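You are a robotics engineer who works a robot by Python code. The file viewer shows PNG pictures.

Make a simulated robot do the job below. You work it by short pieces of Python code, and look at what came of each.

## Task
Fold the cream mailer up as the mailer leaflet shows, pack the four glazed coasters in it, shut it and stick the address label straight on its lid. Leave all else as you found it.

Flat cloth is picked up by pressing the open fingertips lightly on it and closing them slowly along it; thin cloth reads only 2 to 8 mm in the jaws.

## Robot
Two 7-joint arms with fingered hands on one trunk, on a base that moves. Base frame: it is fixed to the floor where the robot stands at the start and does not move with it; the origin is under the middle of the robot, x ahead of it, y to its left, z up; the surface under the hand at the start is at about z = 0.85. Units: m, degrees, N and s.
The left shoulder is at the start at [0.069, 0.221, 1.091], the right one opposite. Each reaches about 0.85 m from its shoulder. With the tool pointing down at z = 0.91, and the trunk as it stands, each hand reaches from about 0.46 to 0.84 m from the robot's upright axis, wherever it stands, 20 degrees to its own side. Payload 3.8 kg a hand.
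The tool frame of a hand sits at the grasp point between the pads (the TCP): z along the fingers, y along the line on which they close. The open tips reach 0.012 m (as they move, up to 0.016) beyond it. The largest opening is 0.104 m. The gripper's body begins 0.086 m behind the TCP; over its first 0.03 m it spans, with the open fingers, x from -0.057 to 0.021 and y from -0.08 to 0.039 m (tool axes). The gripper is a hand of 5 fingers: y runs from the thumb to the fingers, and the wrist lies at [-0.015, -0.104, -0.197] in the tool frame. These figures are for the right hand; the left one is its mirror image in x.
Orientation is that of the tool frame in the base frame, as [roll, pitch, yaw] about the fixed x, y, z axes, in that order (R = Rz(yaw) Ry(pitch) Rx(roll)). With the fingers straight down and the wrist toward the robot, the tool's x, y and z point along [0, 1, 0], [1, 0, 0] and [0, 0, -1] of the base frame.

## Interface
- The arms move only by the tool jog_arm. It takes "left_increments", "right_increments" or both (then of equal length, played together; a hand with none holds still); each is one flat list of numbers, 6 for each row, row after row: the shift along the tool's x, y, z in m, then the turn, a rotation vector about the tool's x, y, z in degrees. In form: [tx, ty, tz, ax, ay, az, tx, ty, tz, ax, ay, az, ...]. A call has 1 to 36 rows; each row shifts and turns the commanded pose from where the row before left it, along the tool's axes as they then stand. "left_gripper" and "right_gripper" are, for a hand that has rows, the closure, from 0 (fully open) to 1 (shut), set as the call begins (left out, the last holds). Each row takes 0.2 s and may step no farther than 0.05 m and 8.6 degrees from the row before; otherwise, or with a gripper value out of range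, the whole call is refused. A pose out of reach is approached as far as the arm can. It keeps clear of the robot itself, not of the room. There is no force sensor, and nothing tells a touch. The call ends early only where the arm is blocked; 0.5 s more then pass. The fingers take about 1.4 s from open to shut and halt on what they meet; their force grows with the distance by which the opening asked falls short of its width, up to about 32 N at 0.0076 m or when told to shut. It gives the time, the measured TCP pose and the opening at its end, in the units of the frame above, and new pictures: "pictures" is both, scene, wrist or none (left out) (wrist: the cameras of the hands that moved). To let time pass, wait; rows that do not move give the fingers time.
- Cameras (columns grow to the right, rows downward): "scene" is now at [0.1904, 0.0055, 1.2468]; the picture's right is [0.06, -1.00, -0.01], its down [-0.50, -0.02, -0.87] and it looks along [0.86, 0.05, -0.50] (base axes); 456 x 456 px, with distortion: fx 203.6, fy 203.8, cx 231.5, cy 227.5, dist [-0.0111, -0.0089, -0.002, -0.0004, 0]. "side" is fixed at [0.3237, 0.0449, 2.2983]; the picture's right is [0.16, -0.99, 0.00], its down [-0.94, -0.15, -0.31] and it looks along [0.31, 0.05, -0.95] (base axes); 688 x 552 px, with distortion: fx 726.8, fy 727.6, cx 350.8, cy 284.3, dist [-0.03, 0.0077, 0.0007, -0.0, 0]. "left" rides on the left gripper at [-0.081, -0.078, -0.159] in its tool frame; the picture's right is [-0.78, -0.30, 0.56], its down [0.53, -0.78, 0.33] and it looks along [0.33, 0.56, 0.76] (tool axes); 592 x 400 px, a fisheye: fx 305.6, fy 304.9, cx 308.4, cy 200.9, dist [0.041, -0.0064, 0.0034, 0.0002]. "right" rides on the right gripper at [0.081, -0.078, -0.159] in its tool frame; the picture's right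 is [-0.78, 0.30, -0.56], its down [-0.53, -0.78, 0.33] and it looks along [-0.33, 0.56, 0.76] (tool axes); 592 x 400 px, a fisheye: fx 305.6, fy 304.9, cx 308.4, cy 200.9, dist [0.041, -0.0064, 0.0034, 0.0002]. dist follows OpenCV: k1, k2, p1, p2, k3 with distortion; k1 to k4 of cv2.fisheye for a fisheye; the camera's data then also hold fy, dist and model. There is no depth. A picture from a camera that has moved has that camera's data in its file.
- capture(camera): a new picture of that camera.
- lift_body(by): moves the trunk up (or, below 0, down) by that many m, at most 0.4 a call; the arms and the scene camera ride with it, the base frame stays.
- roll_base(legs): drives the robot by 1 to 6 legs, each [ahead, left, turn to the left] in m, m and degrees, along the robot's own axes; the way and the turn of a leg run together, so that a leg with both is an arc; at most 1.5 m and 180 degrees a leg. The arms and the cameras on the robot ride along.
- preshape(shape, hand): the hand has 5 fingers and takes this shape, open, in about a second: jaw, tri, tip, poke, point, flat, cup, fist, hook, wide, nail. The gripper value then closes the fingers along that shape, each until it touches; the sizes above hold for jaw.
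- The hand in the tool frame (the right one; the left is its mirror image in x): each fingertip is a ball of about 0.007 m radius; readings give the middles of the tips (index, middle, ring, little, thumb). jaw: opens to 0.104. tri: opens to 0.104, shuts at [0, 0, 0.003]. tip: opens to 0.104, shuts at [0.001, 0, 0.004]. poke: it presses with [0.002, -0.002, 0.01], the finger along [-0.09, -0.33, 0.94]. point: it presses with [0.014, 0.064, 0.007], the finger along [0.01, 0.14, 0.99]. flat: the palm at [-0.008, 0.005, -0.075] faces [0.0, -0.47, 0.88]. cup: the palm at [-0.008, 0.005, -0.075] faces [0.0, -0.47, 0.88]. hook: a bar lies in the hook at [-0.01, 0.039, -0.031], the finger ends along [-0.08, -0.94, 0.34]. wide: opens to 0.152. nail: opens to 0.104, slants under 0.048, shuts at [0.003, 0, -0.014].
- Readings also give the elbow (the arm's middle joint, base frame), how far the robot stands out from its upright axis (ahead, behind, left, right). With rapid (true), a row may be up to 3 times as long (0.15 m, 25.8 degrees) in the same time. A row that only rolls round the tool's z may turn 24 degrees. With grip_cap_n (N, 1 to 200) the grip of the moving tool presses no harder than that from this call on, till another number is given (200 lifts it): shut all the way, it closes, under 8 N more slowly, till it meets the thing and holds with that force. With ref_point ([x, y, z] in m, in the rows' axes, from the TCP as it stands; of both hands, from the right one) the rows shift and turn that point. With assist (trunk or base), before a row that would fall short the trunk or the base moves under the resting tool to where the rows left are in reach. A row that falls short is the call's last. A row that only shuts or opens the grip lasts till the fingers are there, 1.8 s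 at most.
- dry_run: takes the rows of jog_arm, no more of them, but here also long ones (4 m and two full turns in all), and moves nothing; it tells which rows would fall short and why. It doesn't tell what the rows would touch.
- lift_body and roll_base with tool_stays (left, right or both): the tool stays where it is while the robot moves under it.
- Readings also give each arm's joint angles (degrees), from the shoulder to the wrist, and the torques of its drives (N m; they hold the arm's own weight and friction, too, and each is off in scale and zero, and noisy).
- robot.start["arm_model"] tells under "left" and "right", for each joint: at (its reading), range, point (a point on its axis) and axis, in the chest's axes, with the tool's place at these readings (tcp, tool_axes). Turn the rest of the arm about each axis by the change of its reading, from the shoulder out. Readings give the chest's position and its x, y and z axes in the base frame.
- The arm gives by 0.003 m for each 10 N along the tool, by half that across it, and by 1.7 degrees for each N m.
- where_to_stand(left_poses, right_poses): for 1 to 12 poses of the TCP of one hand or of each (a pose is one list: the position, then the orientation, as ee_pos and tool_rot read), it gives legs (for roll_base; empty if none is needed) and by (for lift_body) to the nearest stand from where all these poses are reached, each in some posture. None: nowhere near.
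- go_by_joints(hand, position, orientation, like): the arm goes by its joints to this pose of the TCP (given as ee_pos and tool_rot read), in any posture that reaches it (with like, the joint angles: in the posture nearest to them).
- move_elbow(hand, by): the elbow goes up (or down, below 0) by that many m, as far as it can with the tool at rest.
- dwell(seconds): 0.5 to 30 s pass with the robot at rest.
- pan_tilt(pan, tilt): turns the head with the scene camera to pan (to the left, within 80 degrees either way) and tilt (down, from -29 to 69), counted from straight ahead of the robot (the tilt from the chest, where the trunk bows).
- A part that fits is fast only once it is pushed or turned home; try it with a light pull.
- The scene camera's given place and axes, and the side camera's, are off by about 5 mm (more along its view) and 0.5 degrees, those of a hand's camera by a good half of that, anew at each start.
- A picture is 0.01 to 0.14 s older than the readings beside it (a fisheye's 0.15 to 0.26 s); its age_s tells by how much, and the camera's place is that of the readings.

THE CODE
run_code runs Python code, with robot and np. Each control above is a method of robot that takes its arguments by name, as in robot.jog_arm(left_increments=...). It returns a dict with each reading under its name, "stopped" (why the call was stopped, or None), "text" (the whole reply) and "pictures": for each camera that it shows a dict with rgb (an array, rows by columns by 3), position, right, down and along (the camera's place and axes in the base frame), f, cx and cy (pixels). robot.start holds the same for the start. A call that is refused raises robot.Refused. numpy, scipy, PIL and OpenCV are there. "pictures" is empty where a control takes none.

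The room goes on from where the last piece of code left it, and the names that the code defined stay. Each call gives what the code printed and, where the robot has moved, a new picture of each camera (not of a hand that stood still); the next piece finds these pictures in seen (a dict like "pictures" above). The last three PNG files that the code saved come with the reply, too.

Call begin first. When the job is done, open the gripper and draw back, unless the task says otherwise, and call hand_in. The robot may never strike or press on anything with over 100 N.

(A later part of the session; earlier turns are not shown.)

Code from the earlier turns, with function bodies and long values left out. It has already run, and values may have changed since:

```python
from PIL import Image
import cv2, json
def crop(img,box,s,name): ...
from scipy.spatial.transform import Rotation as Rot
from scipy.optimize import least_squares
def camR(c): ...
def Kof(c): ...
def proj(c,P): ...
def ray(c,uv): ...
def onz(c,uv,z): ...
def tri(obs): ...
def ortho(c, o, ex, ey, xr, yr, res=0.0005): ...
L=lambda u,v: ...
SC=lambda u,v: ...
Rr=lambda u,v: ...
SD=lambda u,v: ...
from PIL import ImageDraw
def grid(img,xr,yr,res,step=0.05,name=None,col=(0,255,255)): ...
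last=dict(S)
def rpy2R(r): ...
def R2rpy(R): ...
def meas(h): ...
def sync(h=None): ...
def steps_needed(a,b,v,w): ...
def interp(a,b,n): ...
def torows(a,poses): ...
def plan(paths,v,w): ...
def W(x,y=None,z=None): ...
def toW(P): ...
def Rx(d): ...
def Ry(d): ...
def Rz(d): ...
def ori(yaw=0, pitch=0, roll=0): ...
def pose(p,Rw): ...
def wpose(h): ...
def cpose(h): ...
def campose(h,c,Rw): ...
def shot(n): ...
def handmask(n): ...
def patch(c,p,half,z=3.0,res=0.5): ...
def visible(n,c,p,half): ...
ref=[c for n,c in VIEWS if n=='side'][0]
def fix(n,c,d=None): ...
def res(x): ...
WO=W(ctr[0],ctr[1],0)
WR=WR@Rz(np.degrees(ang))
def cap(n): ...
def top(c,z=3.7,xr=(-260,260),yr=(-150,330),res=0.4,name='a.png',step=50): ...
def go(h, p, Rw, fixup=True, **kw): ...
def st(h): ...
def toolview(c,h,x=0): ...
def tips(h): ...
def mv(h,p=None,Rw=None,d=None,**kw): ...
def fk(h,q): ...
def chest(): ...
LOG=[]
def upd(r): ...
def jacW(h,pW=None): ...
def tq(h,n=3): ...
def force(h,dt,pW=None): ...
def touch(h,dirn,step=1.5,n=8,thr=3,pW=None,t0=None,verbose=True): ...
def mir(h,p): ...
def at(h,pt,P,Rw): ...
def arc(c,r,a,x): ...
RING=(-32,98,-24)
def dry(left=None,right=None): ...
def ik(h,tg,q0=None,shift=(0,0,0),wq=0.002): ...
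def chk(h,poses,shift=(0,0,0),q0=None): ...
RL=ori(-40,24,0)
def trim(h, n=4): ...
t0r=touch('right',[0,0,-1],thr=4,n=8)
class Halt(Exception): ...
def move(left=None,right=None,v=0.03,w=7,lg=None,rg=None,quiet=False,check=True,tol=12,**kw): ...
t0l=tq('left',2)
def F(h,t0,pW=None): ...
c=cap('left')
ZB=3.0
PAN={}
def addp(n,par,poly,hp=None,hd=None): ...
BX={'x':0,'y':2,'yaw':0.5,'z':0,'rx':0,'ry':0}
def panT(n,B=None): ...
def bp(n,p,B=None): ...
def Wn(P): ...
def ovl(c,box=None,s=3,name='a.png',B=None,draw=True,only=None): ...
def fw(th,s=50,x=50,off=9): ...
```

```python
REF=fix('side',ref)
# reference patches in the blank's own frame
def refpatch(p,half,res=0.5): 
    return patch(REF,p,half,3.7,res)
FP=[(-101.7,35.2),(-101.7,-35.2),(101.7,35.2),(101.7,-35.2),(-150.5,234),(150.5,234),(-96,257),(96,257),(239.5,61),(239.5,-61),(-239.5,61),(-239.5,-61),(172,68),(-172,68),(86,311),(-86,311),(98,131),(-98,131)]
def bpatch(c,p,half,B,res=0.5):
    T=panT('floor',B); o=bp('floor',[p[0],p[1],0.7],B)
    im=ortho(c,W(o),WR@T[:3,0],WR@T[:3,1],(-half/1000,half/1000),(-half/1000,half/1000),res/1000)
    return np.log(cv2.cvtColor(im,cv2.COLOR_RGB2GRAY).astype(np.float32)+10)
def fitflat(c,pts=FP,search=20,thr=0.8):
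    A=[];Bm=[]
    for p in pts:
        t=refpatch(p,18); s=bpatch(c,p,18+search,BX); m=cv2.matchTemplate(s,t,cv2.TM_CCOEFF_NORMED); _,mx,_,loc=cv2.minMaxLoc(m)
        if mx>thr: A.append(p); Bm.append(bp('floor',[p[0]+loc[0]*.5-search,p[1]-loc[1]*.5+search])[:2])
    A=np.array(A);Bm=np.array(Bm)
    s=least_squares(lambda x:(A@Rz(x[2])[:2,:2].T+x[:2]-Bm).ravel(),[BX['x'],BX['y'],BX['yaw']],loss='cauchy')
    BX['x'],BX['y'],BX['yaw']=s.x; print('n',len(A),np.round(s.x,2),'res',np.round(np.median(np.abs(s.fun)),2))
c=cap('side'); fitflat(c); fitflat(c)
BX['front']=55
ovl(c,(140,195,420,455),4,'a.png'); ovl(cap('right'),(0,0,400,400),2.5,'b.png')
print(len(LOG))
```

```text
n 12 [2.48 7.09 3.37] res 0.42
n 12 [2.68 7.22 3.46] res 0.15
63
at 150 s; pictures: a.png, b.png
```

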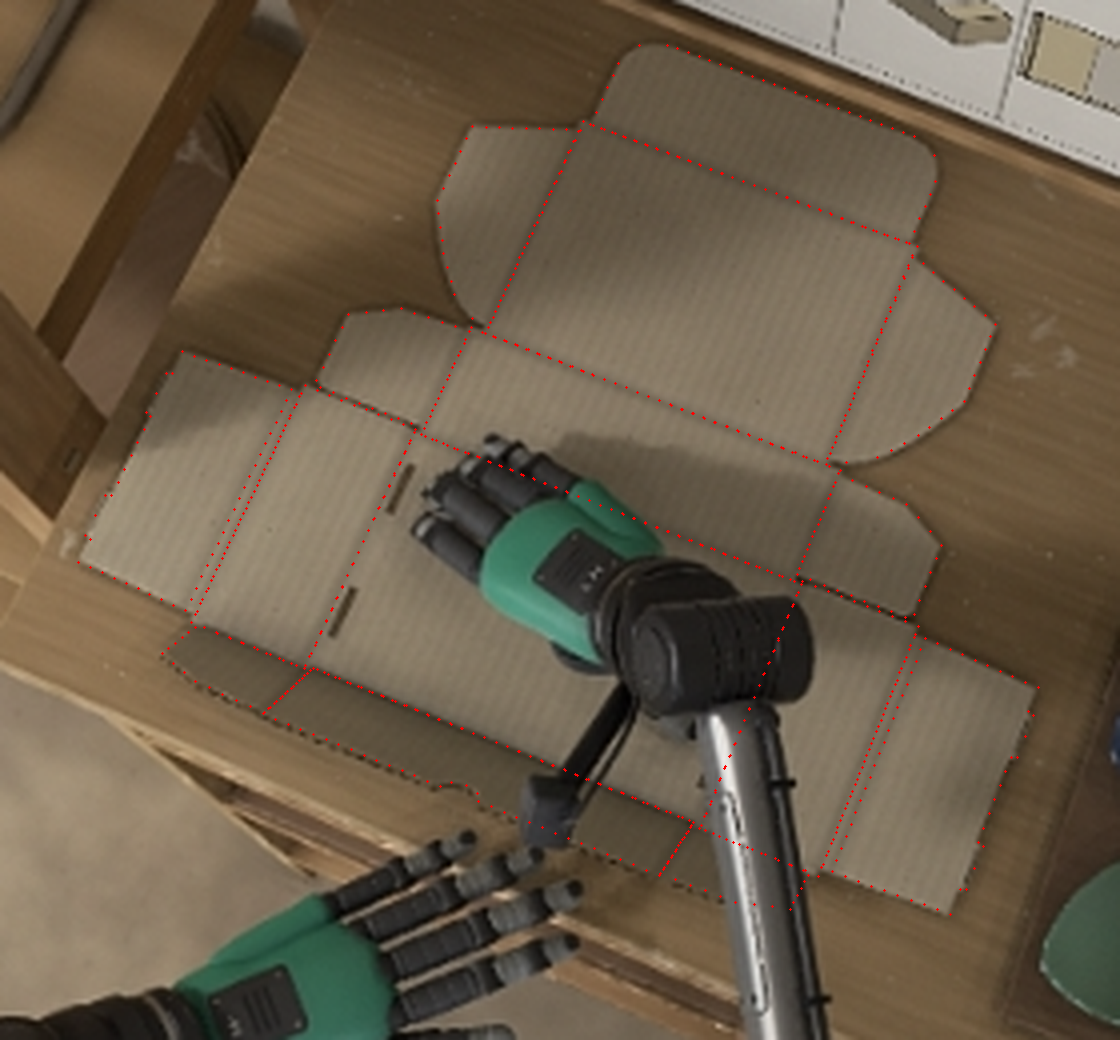

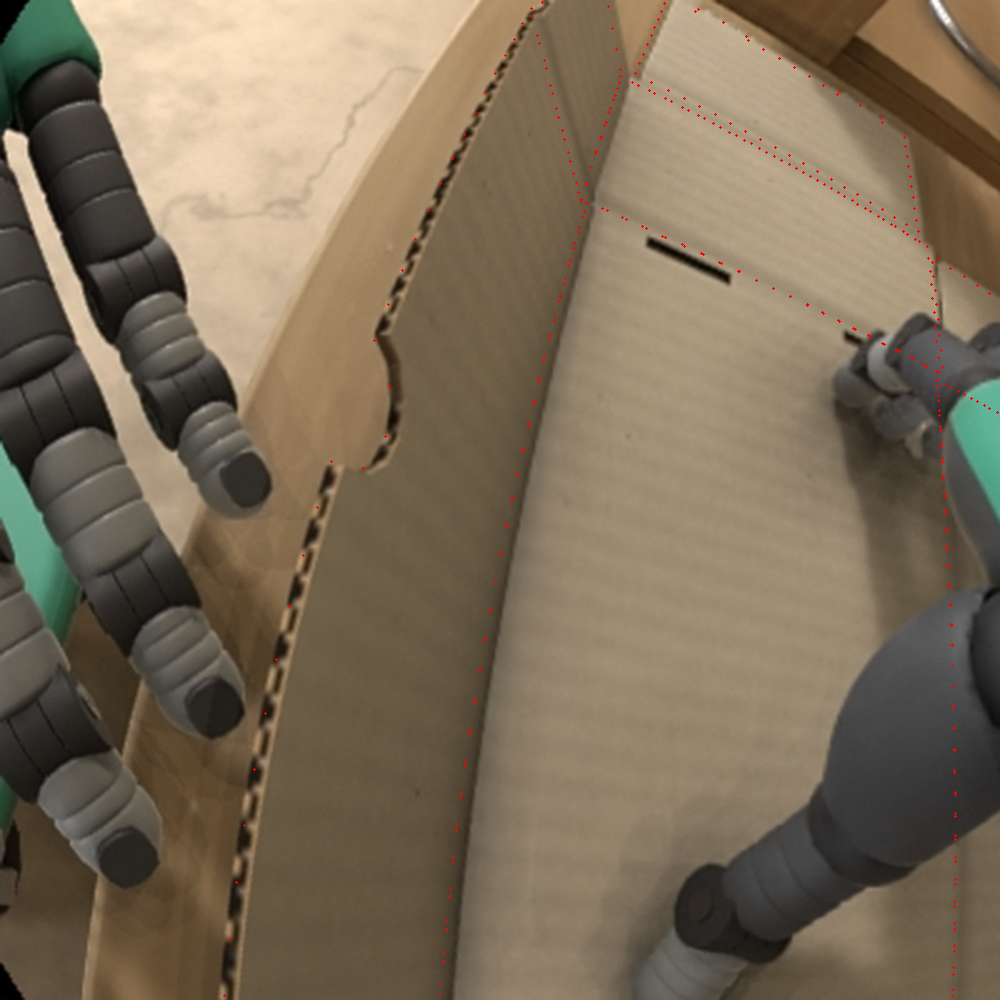

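```python
print(force('right',tq('right',2)-t0r), np.round(tips('right'),1))
mv('right',d=[0,0,-1.5]); print(force('right',tq('right',2)-t0r))
move(left=[at('left',RING,fw(th,x=20),RL) for th in (45,)],v=0.008,quiet=True)
ta=tq('left',3)
move(left=[at('left',RING,fw(th,x=20),RL) for th in (60,75,90,105,120)],v=0.008)
tb=tq('left',3)
c=cap('side'); fitflat(c)
BX['front']=120; ovl(cap('right'),(0,0,400,400),2.5,'a.png')
move(left=[at('left',RING,fw(120,x=20)+[0,-8,8],RL),at('left',RING,fw(120,x=20)+[0,-42,0],RL)],v=0.008); tc=tq('left',3)
print(ta,tb,tc)
BX['front']=88; ovl(cap('right'),(0,0,400,400),2.5,'b.png')
```

```text
[-0.2586  1.007   6.4658] [[-77.   20.6  12.7]
 [-73.   37.9  10.4]
 [-70.3  54.2  14.8]
 [-59.7  70.5  35.9]
 [ 84.8 -12.3  10.8]]
[ 0.0672 -0.0647  8.7228]
left at [   0.4 -122.2   -8. ] dev [1.6 0.  3. ] [ 0.2 -0.1 -0.4] w 0.0961 q [29.2, 56.0, -57.6, 121.8, 15.2, -28.6, 38.4]
n 10 [ 3.27 13.86  5.89] res 0.32
left at [   1.  -157.   -11.1] dev [-0.4 -0.4 -0.1] [-0.1 -0.2  0.2] w 0.0961 q [23.3, 58.4, -56.2, 127.6, 7.7, -30.6, 43.9]
[ 7.65    3.6     2.5733  6.2533 -0.2967  0.56   -0.1533] [ 9.0933  4.22    3.7033  4.2667 -0.2567  0.15    0.02  ] [ 8.5533  3.5533  3.0633  5.9367 -0.2933  0.58   -0.16  ]
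at 163 s; pictures: scene, left, side, a.png, b.png
```

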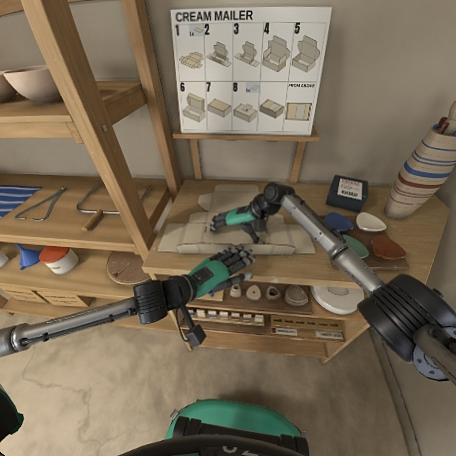

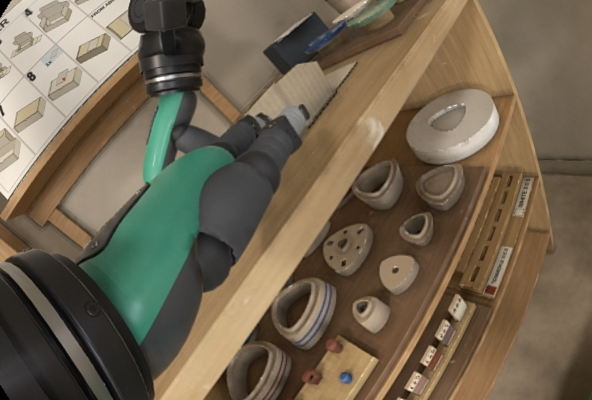

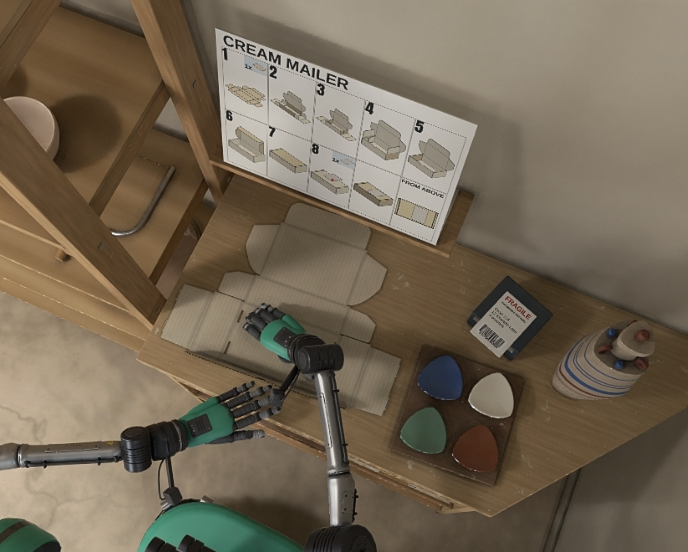

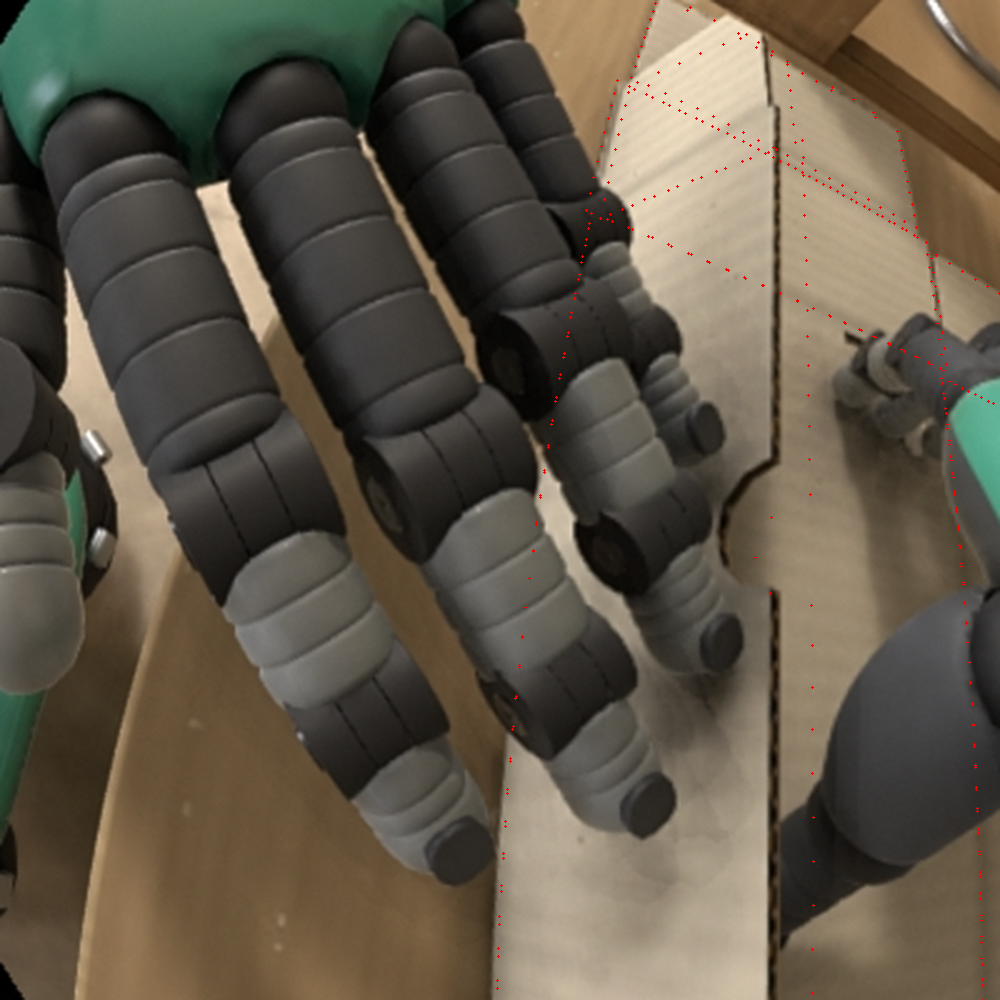

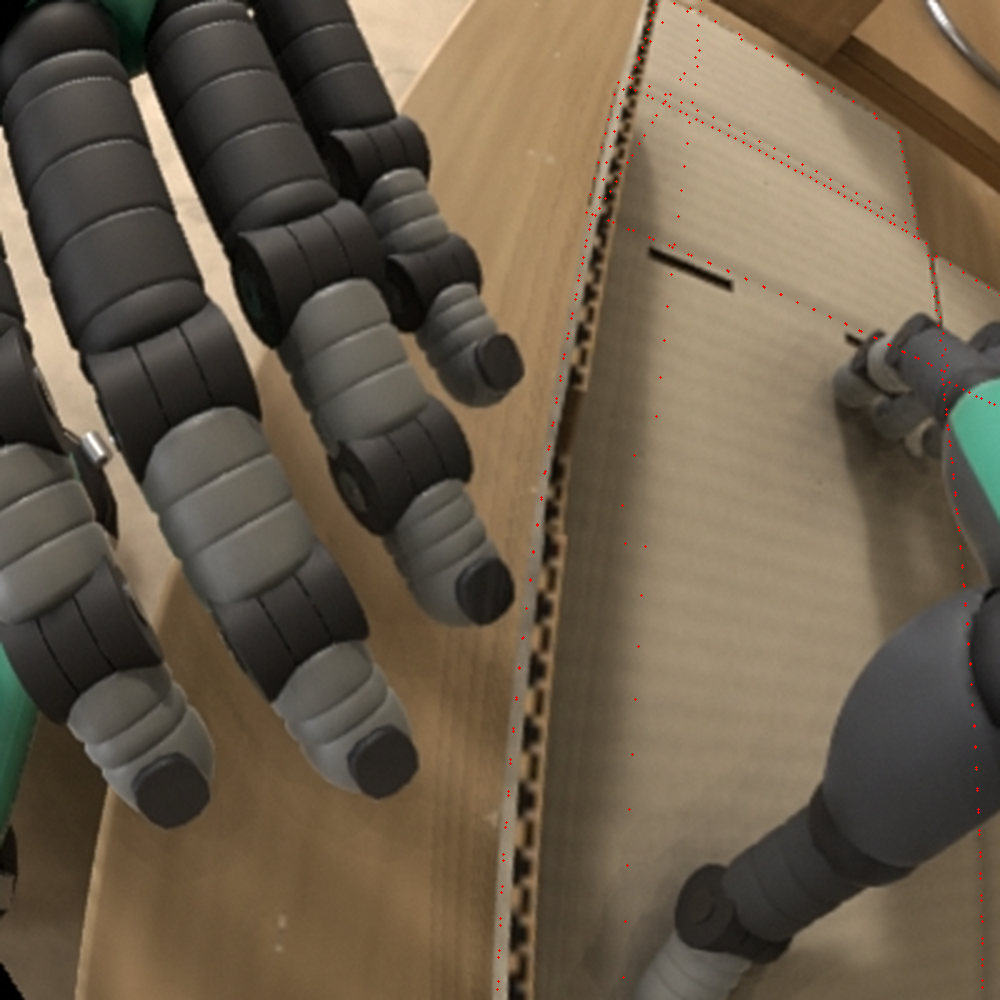

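```python
print('push force',force('left',tb-tc,fw(112,x=20)))
mv('right',d=[0,0,30]); upd(robot.preshape(shape='jaw',hand='right'))
RH=ori(80,0,0)
mv('right',bp('floor',[12,12,25]),RH,rg=0.25); mv('right',d=[0,0,-9])
t0r=touch('right',[0,0,-1],thr=13,n=10); print(np.round(tips('right'),1))
def fitang(c,n,uv,key=None,p=None):
    # angle of hinge key that brings point p of panel n onto pixel uv
    key=key or n
    def f(a):
        B=dict(BX);B[key]=a[0]; return (proj(c,W(bp(n,p,B)))[0]-uv)
    s=least_squares(f,[BX[key]]); return round(s.x[0],1),np.round(s.fun,1)
c=cap('side'); fitflat(c)
BX['front']=77; ovl(cap('right'),(0,0,400,400),2.5,'b.png')
```

```text
push force [-0.3761 -3.9678  1.4355]
[14.  27.  17.5] [12.7 24.7 18.8] F [ 0.7 -0.4  1.1]
[14. 27. 16.] [12.3 26.3 16.2] F [ 0.2 -0.3  0.1]
[14.  27.  14.5] [12.2 25.7 15.2] F [ 0.7 -0.4  0.6]
[14. 27. 13.] [12.1 26.4 15.5] F [ 0.3 -1.1  2.2]
[14.  27.  11.5] [12.4 25.3 15.1] F [-0.6 -0.5  4.4]
[14. 27. 10.] [11.8 25.5 14.7] F [-0.  -0.5  7.7]
[14.  27.   8.5] [11.8 25.5 14.6] F [-1.1 -0.3  9.4]
[14. 27.  7.] [11.3 26.2 14. ] F [-0.8 -0.9 12.2]
[14.  27.   5.5] [10.9 26.4 13.9] F [ 0.7 -1.7 17. ]
[[-35.5  28.9   9.6]
 [-31.1  44.7  11.5]
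 [-30.3  61.7  14.5]
 [-28.3  75.8  29.4]
 [ 58.   17.8  10.3]]
n 12 [ 3.45 13.76  5.96] res 0.15
at 172 s; pictures: scene, right, side, b.png
```

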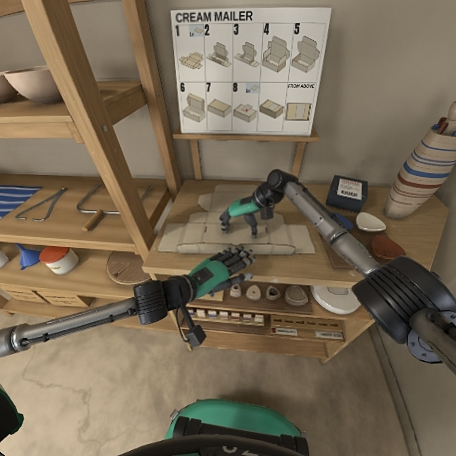

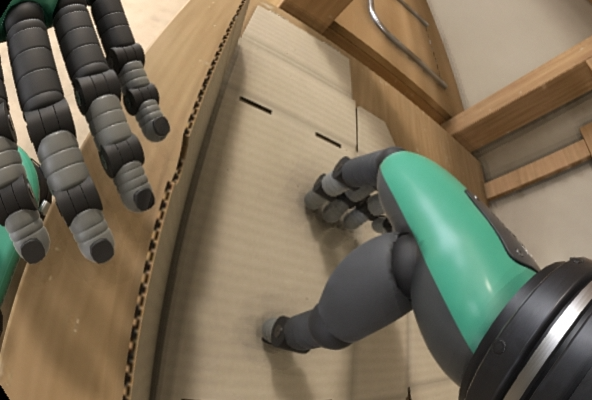

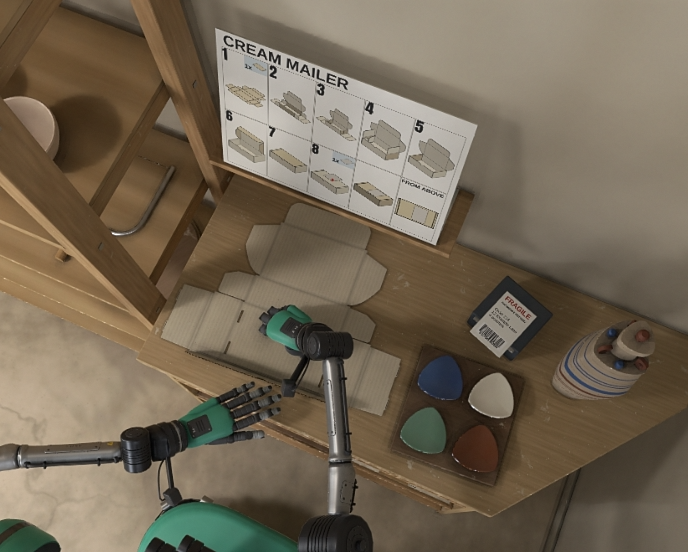

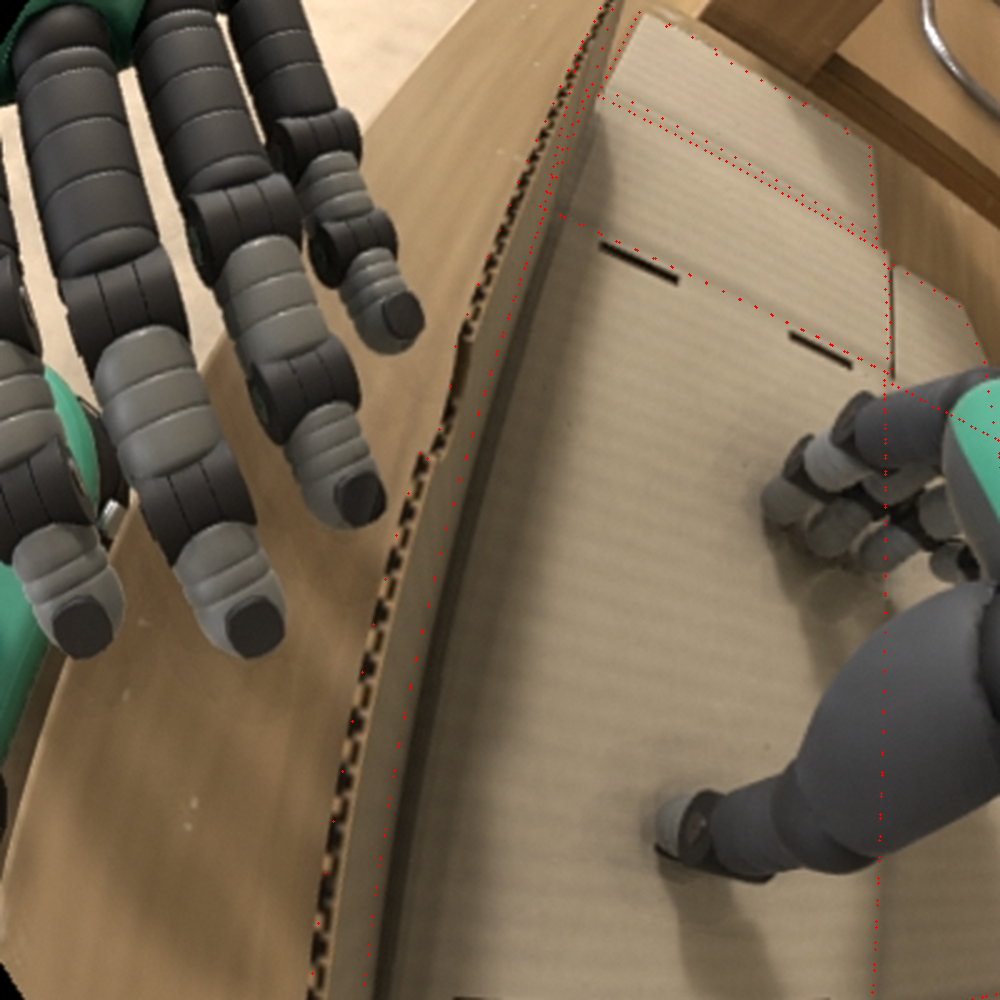

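```python
move(left=[at('left',RING,fw(th,x=25),RL) for th in (75,90,102,112)],v=0.008)
tb=tq('left',3); c1=cap('right'); upd(robot.dwell(seconds=20)); tb2=tq('left',3); print(tb,tb2)
BX['front']=112; ovl(c1,(100,0,400,400),2.5,'a.png')
move(left=[at('left',RING,fw(112,x=25)+[0,-8,5],RL),at('left',RING,fw(112,x=25)+[0,-40,0],RL)],v=0.008); tc=tq('left',3); print(tc)
c=cap('side'); fitflat(c)
BX['front']=77; ovl(cap('right'),(0,0,400,400),2.5,'b.png')
```

```text
left at [   8.1 -124.3   -8.7] dev [ 0.7 -3.4  0.4] [ 0.2 -0.2 -0.2] w 0.0961 q [30.2, 54.5, -58.6, 121.5, 14.4, -30.0, 39.1]
[10.93    3.56    4.1333  4.9    -0.3467  0.4133 -0.0867] [ 6.9567  4.0033  1.3367  3.89    0.2533 -0.3167 -0.0633]
left at [   9.  -161.5   -5.1] dev [ 1.6 -0.5  4. ] [ 1.1 -0.4 -0.4] w 0.0961 q [22.2, 57.4, -55.4, 128.4, 6.3, -31.2, 43.4]
[ 8.3467  3.7367  2.5233  5.26   -0.1267  0.1967 -0.1167]
n 13 [ 3.44 13.84  5.99] res 0.11
at 201 s; pictures: scene, left, side, a.png, b.png
```

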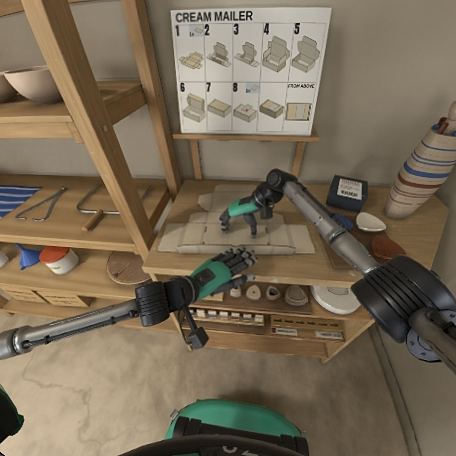

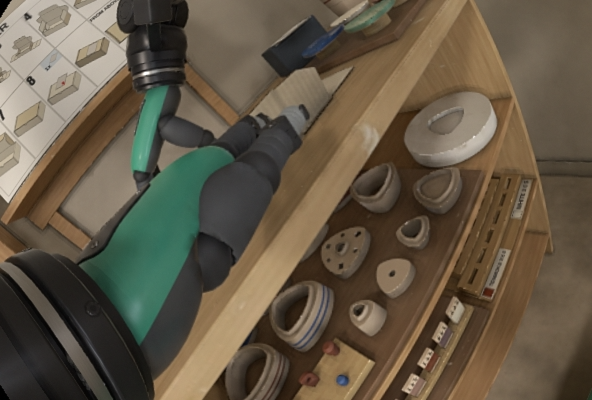

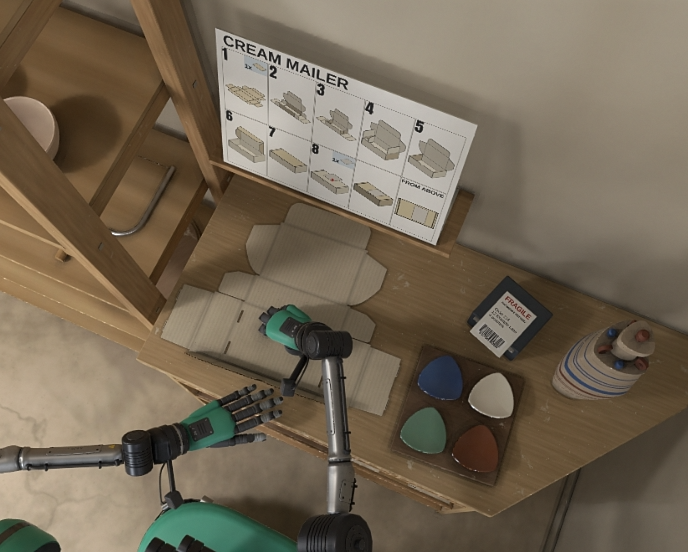

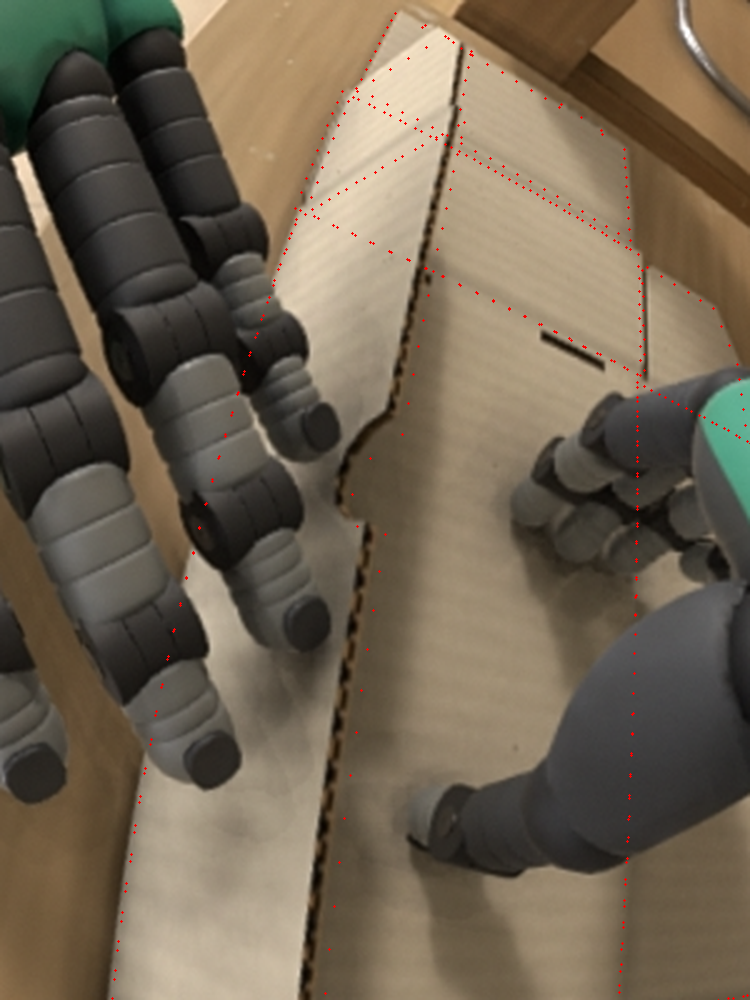

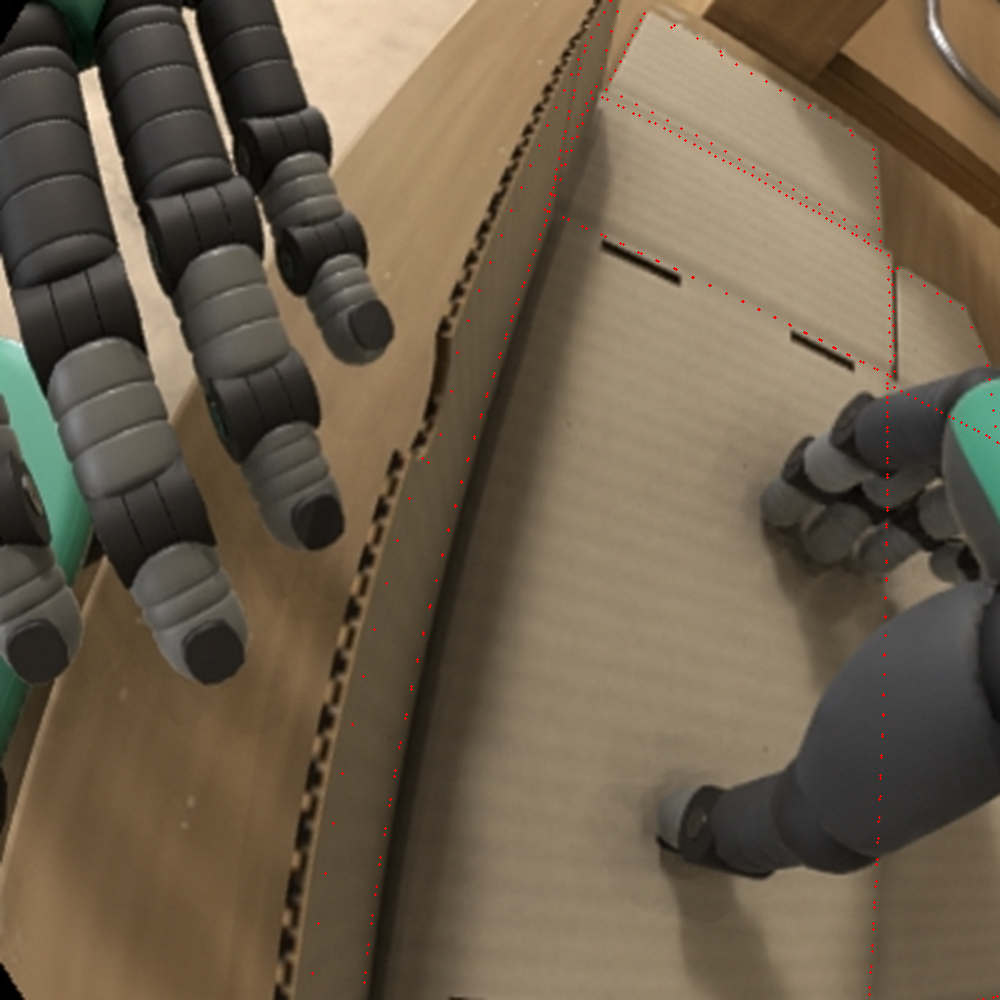

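```python
def notchang(c,guess):
    # the wall's top edge is dark-dotted: find the angle at which the edge line is darkest
    g=cv2.GaussianBlur(cv2.cvtColor(c['rgb'],cv2.COLOR_RGB2GRAY).astype(np.float32),(0,0),1.0)
    out=[]
    A=np.arange(guess-12,guess+12,0.25)
    for a in A:
        B=dict(BX);B['front']=a
        xs=np.r_[np.arange(-100,-14,1.),np.arange(14,40,1.)]
        uv=proj(c,Wn(bp('front',np.c_[xs,np.full(len(xs),-129.5)],B))).astype(np.float32)
        out.append(cv2.remap(g,uv[None,:,0],uv[None,:,1],cv2.INTER_LINEAR).std())
    out=np.array(out); return A[np.argmax(np.convolve(out,np.ones(5)/5,'same'))]
for dt in (0.5,5,10,20,30):
    r=upd(robot.dwell(seconds=dt)); c=cap('right'); print(r['t'],notchang(c,75),np.round(wpose('left')[0]-cpose('left')[0],1),r['left_joint torques'],np.round(wpose('right')[0],1))
BX['front']=notchang(c,75); ovl(c,(0,0,400,400),2.5,'b.png')
```

```text
201.3 86.0 [-0.8 -0.7  2.1] [8.46, 3.4, 2.97, 6.04, -0.3, 0.59, -0.16] [10.4 25.6 15. ]
206.3 86.25 [-0.9 -0.7  2. ] [8.57, 3.57, 3.0, 5.99, -0.3, 0.58, -0.15] [10.3 25.5 15. ]
216.3 86.25 [-0.9 -0.7  2. ] [8.47, 3.43, 2.96, 6.09, -0.31, 0.59, -0.15] [10.3 25.5 15. ]
236.3 86.25 [-0.9 -0.7  2. ] [8.42, 3.4, 2.95, 5.98, -0.3, 0.57, -0.16] [10.3 25.5 15. ]
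266.3 86.25 [-0.9 -0.7  2. ] [8.53, 3.47, 2.96, 6.08, -0.31, 0.58, -0.13] [10.2 25.5 15. ]
at 266 s; pictures: scene, side, b.png
```

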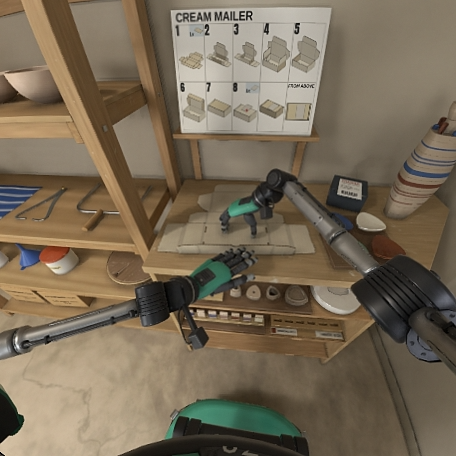

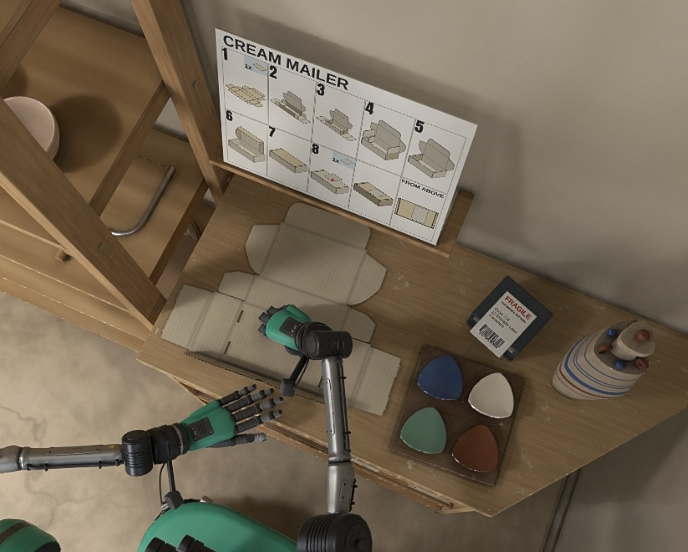

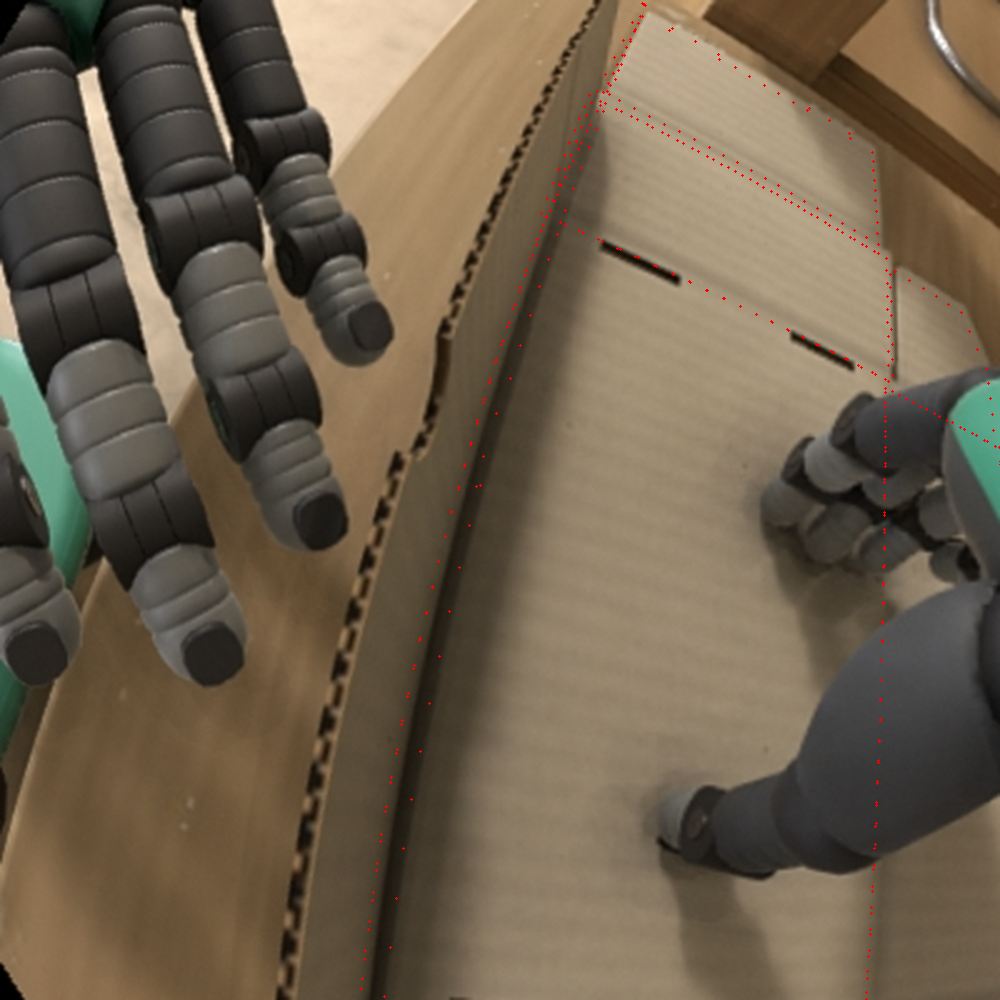

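```python
def px(u,v,box,s): return np.array([u/s-0.5+box[0],v/s-0.5+box[1]])
BX['front']=75; print(fitang(c,'front',px(400,455,(0,0),2.5),p=(10,-129.5)))
move(left=[at('left',RING,fw(th,x=25),RL) for th in (75,90,105,118,128)],v=0.008)
robot.dwell(seconds=0.5); c1=cap('right')
move(left=[at('left',RING,fw(128,x=25)+[0,-10,8],RL),at('left',RING,fw(128,x=25)+[0,-25,8],RL),at('left',RING,fw(128,x=25)+[0,-45,4],RL)],v=0.006)
robot.dwell(seconds=0.5)
c=cap('side'); fitflat(c)
BX['front']=126; ovl(c1,(100,0,400,400),2.5,'a.png')
BX['front']=88; c=cap('right'); ovl(c,(0,0,400,400),2.5,'b.png')
```

```text
(np.float64(74.3), array([-0.8,  3.5]))
left at [   8.  -108.6  -10.4] dev [ 2.  -1.   3.4] [ 0.4 -0.1 -0.2] w 0.0961 q [31.7, 53.3, -58.9, 118.6, 16.9, -28.7, 36.9]
left at [   6.9 -154.    -8.2] dev [ 0.9 -1.3  1.6] [-0.1 -0.2 -0. ] w 0.0961 q [24.8, 57.1, -56.8, 126.9, 8.9, -31.5, 42.9]
n 12 [ 3.39 13.88  6.17] res 0.23
at 273 s; pictures: scene, left, side, a.png, b.png
```

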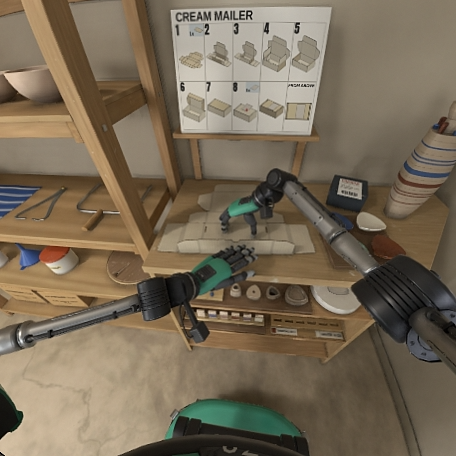

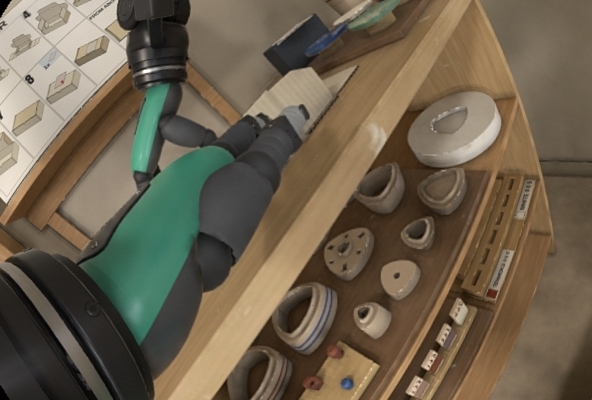

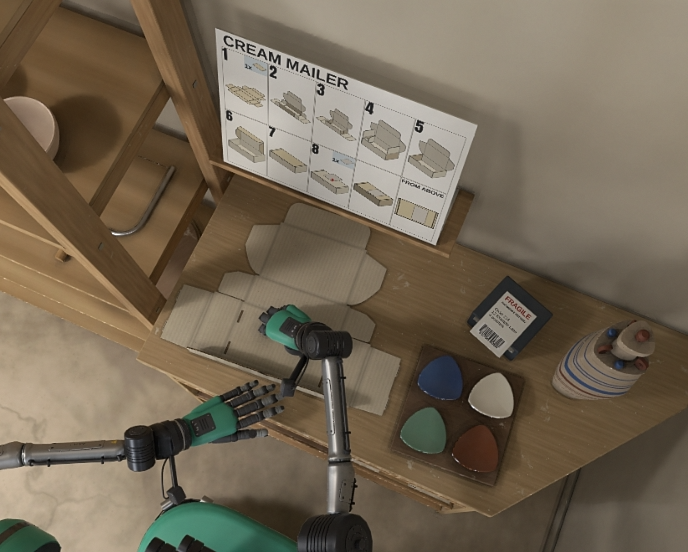

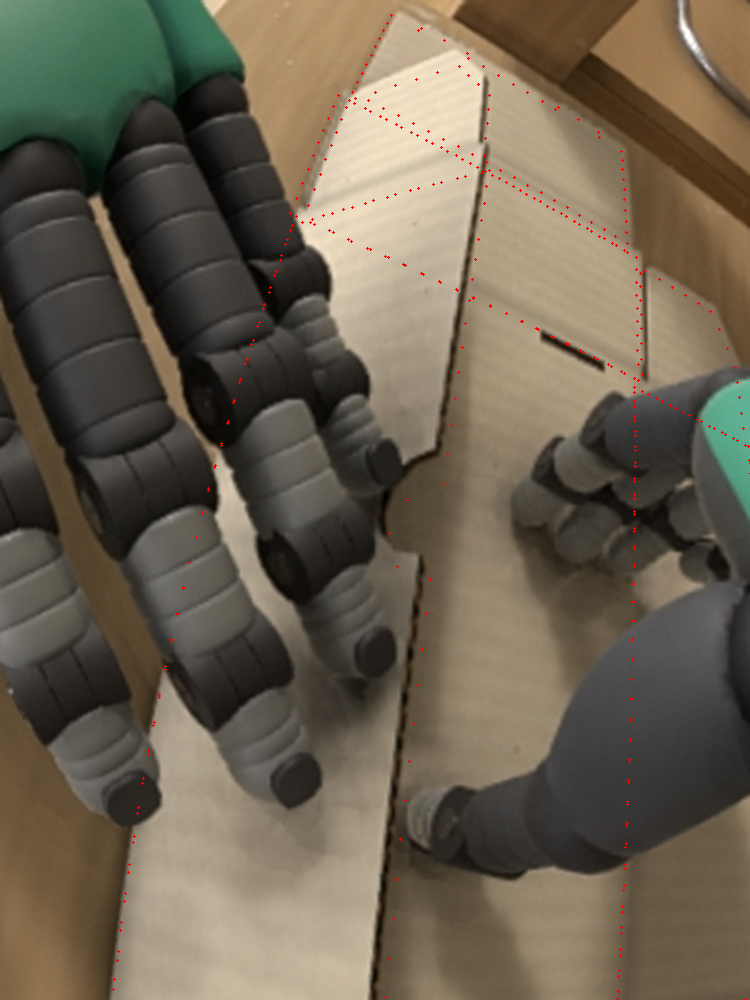

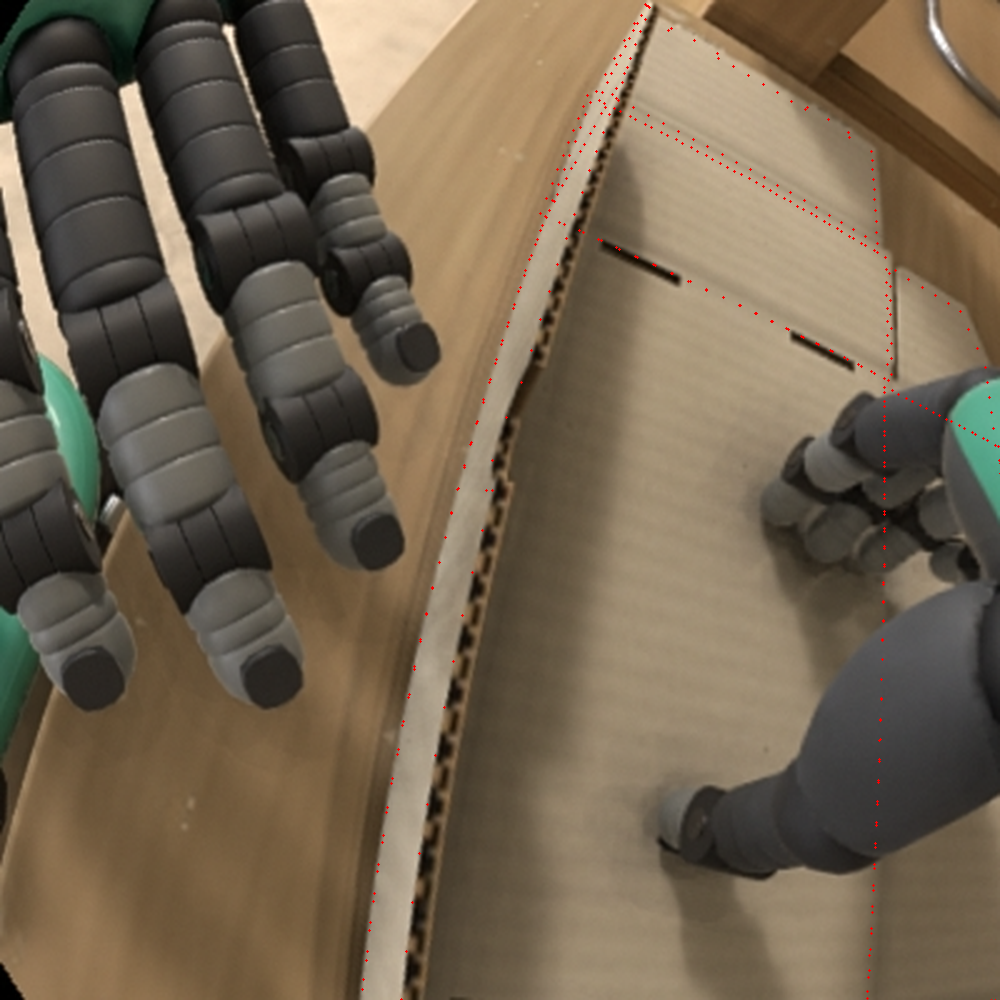

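```python
BX['front']=91
move(left=at('left',RING,[0,-125,60],RL),quiet=True)
mv('right',d=[0,0,100],rg=0)
V2=[]
for p,o_ in [([330,-20,120],(20,10,0)),([400,90,130],(0,15,0)),([300,60,110],(-25,10,0)),([330,-90,70],(0,45,0))]:
    mv('right',p,ori(*o_)); robot.dwell(seconds=0.5); V2.append(cap('right')); st('right')
m=Image.new('RGB',(592*2,800))
for i,c in enumerate(V2): m.paste(Image.fromarray(c['rgb']),(592*(i%2),400*(i//2)))
m=m.resize((1776,1200),Image.LANCZOS); m.save('a.png')
```

```text
right at [329.7 -21.  122.9] dev [-0.3 -1.   2.9] [0.4 0.1 0.2] w 0.0979 q [29.8, 51.9, -15.0, 110.3, 54.9, -66.1, 6.9]
right at [401.3  89.6 129.8] dev [ 1.3 -0.4 -0.2] [ 0.2  0.4 -0.1] w 0.0979 q [45.0, 41.4, -20.1, 87.1, 37.3, -62.2, 14.4]
right at [299.4  59.7 110.3] dev [-0.6 -0.3  0.3] [ 0.4 -0.2 -0.1] w 0.0979 q [46.8, 26.4, -30.3, 94.7, 5.7, -87.6, 49.0]
right at [327.  -93.2  72.2] dev [-3.  -3.2  2.2] [0.3 0.  0.1] w 0.0979 q [-20.4, 53.6, -6.4, 131.1, -37.5, -35.2, 82.8]
at 288 s; pictures: scene, right, left, side, a.png
```

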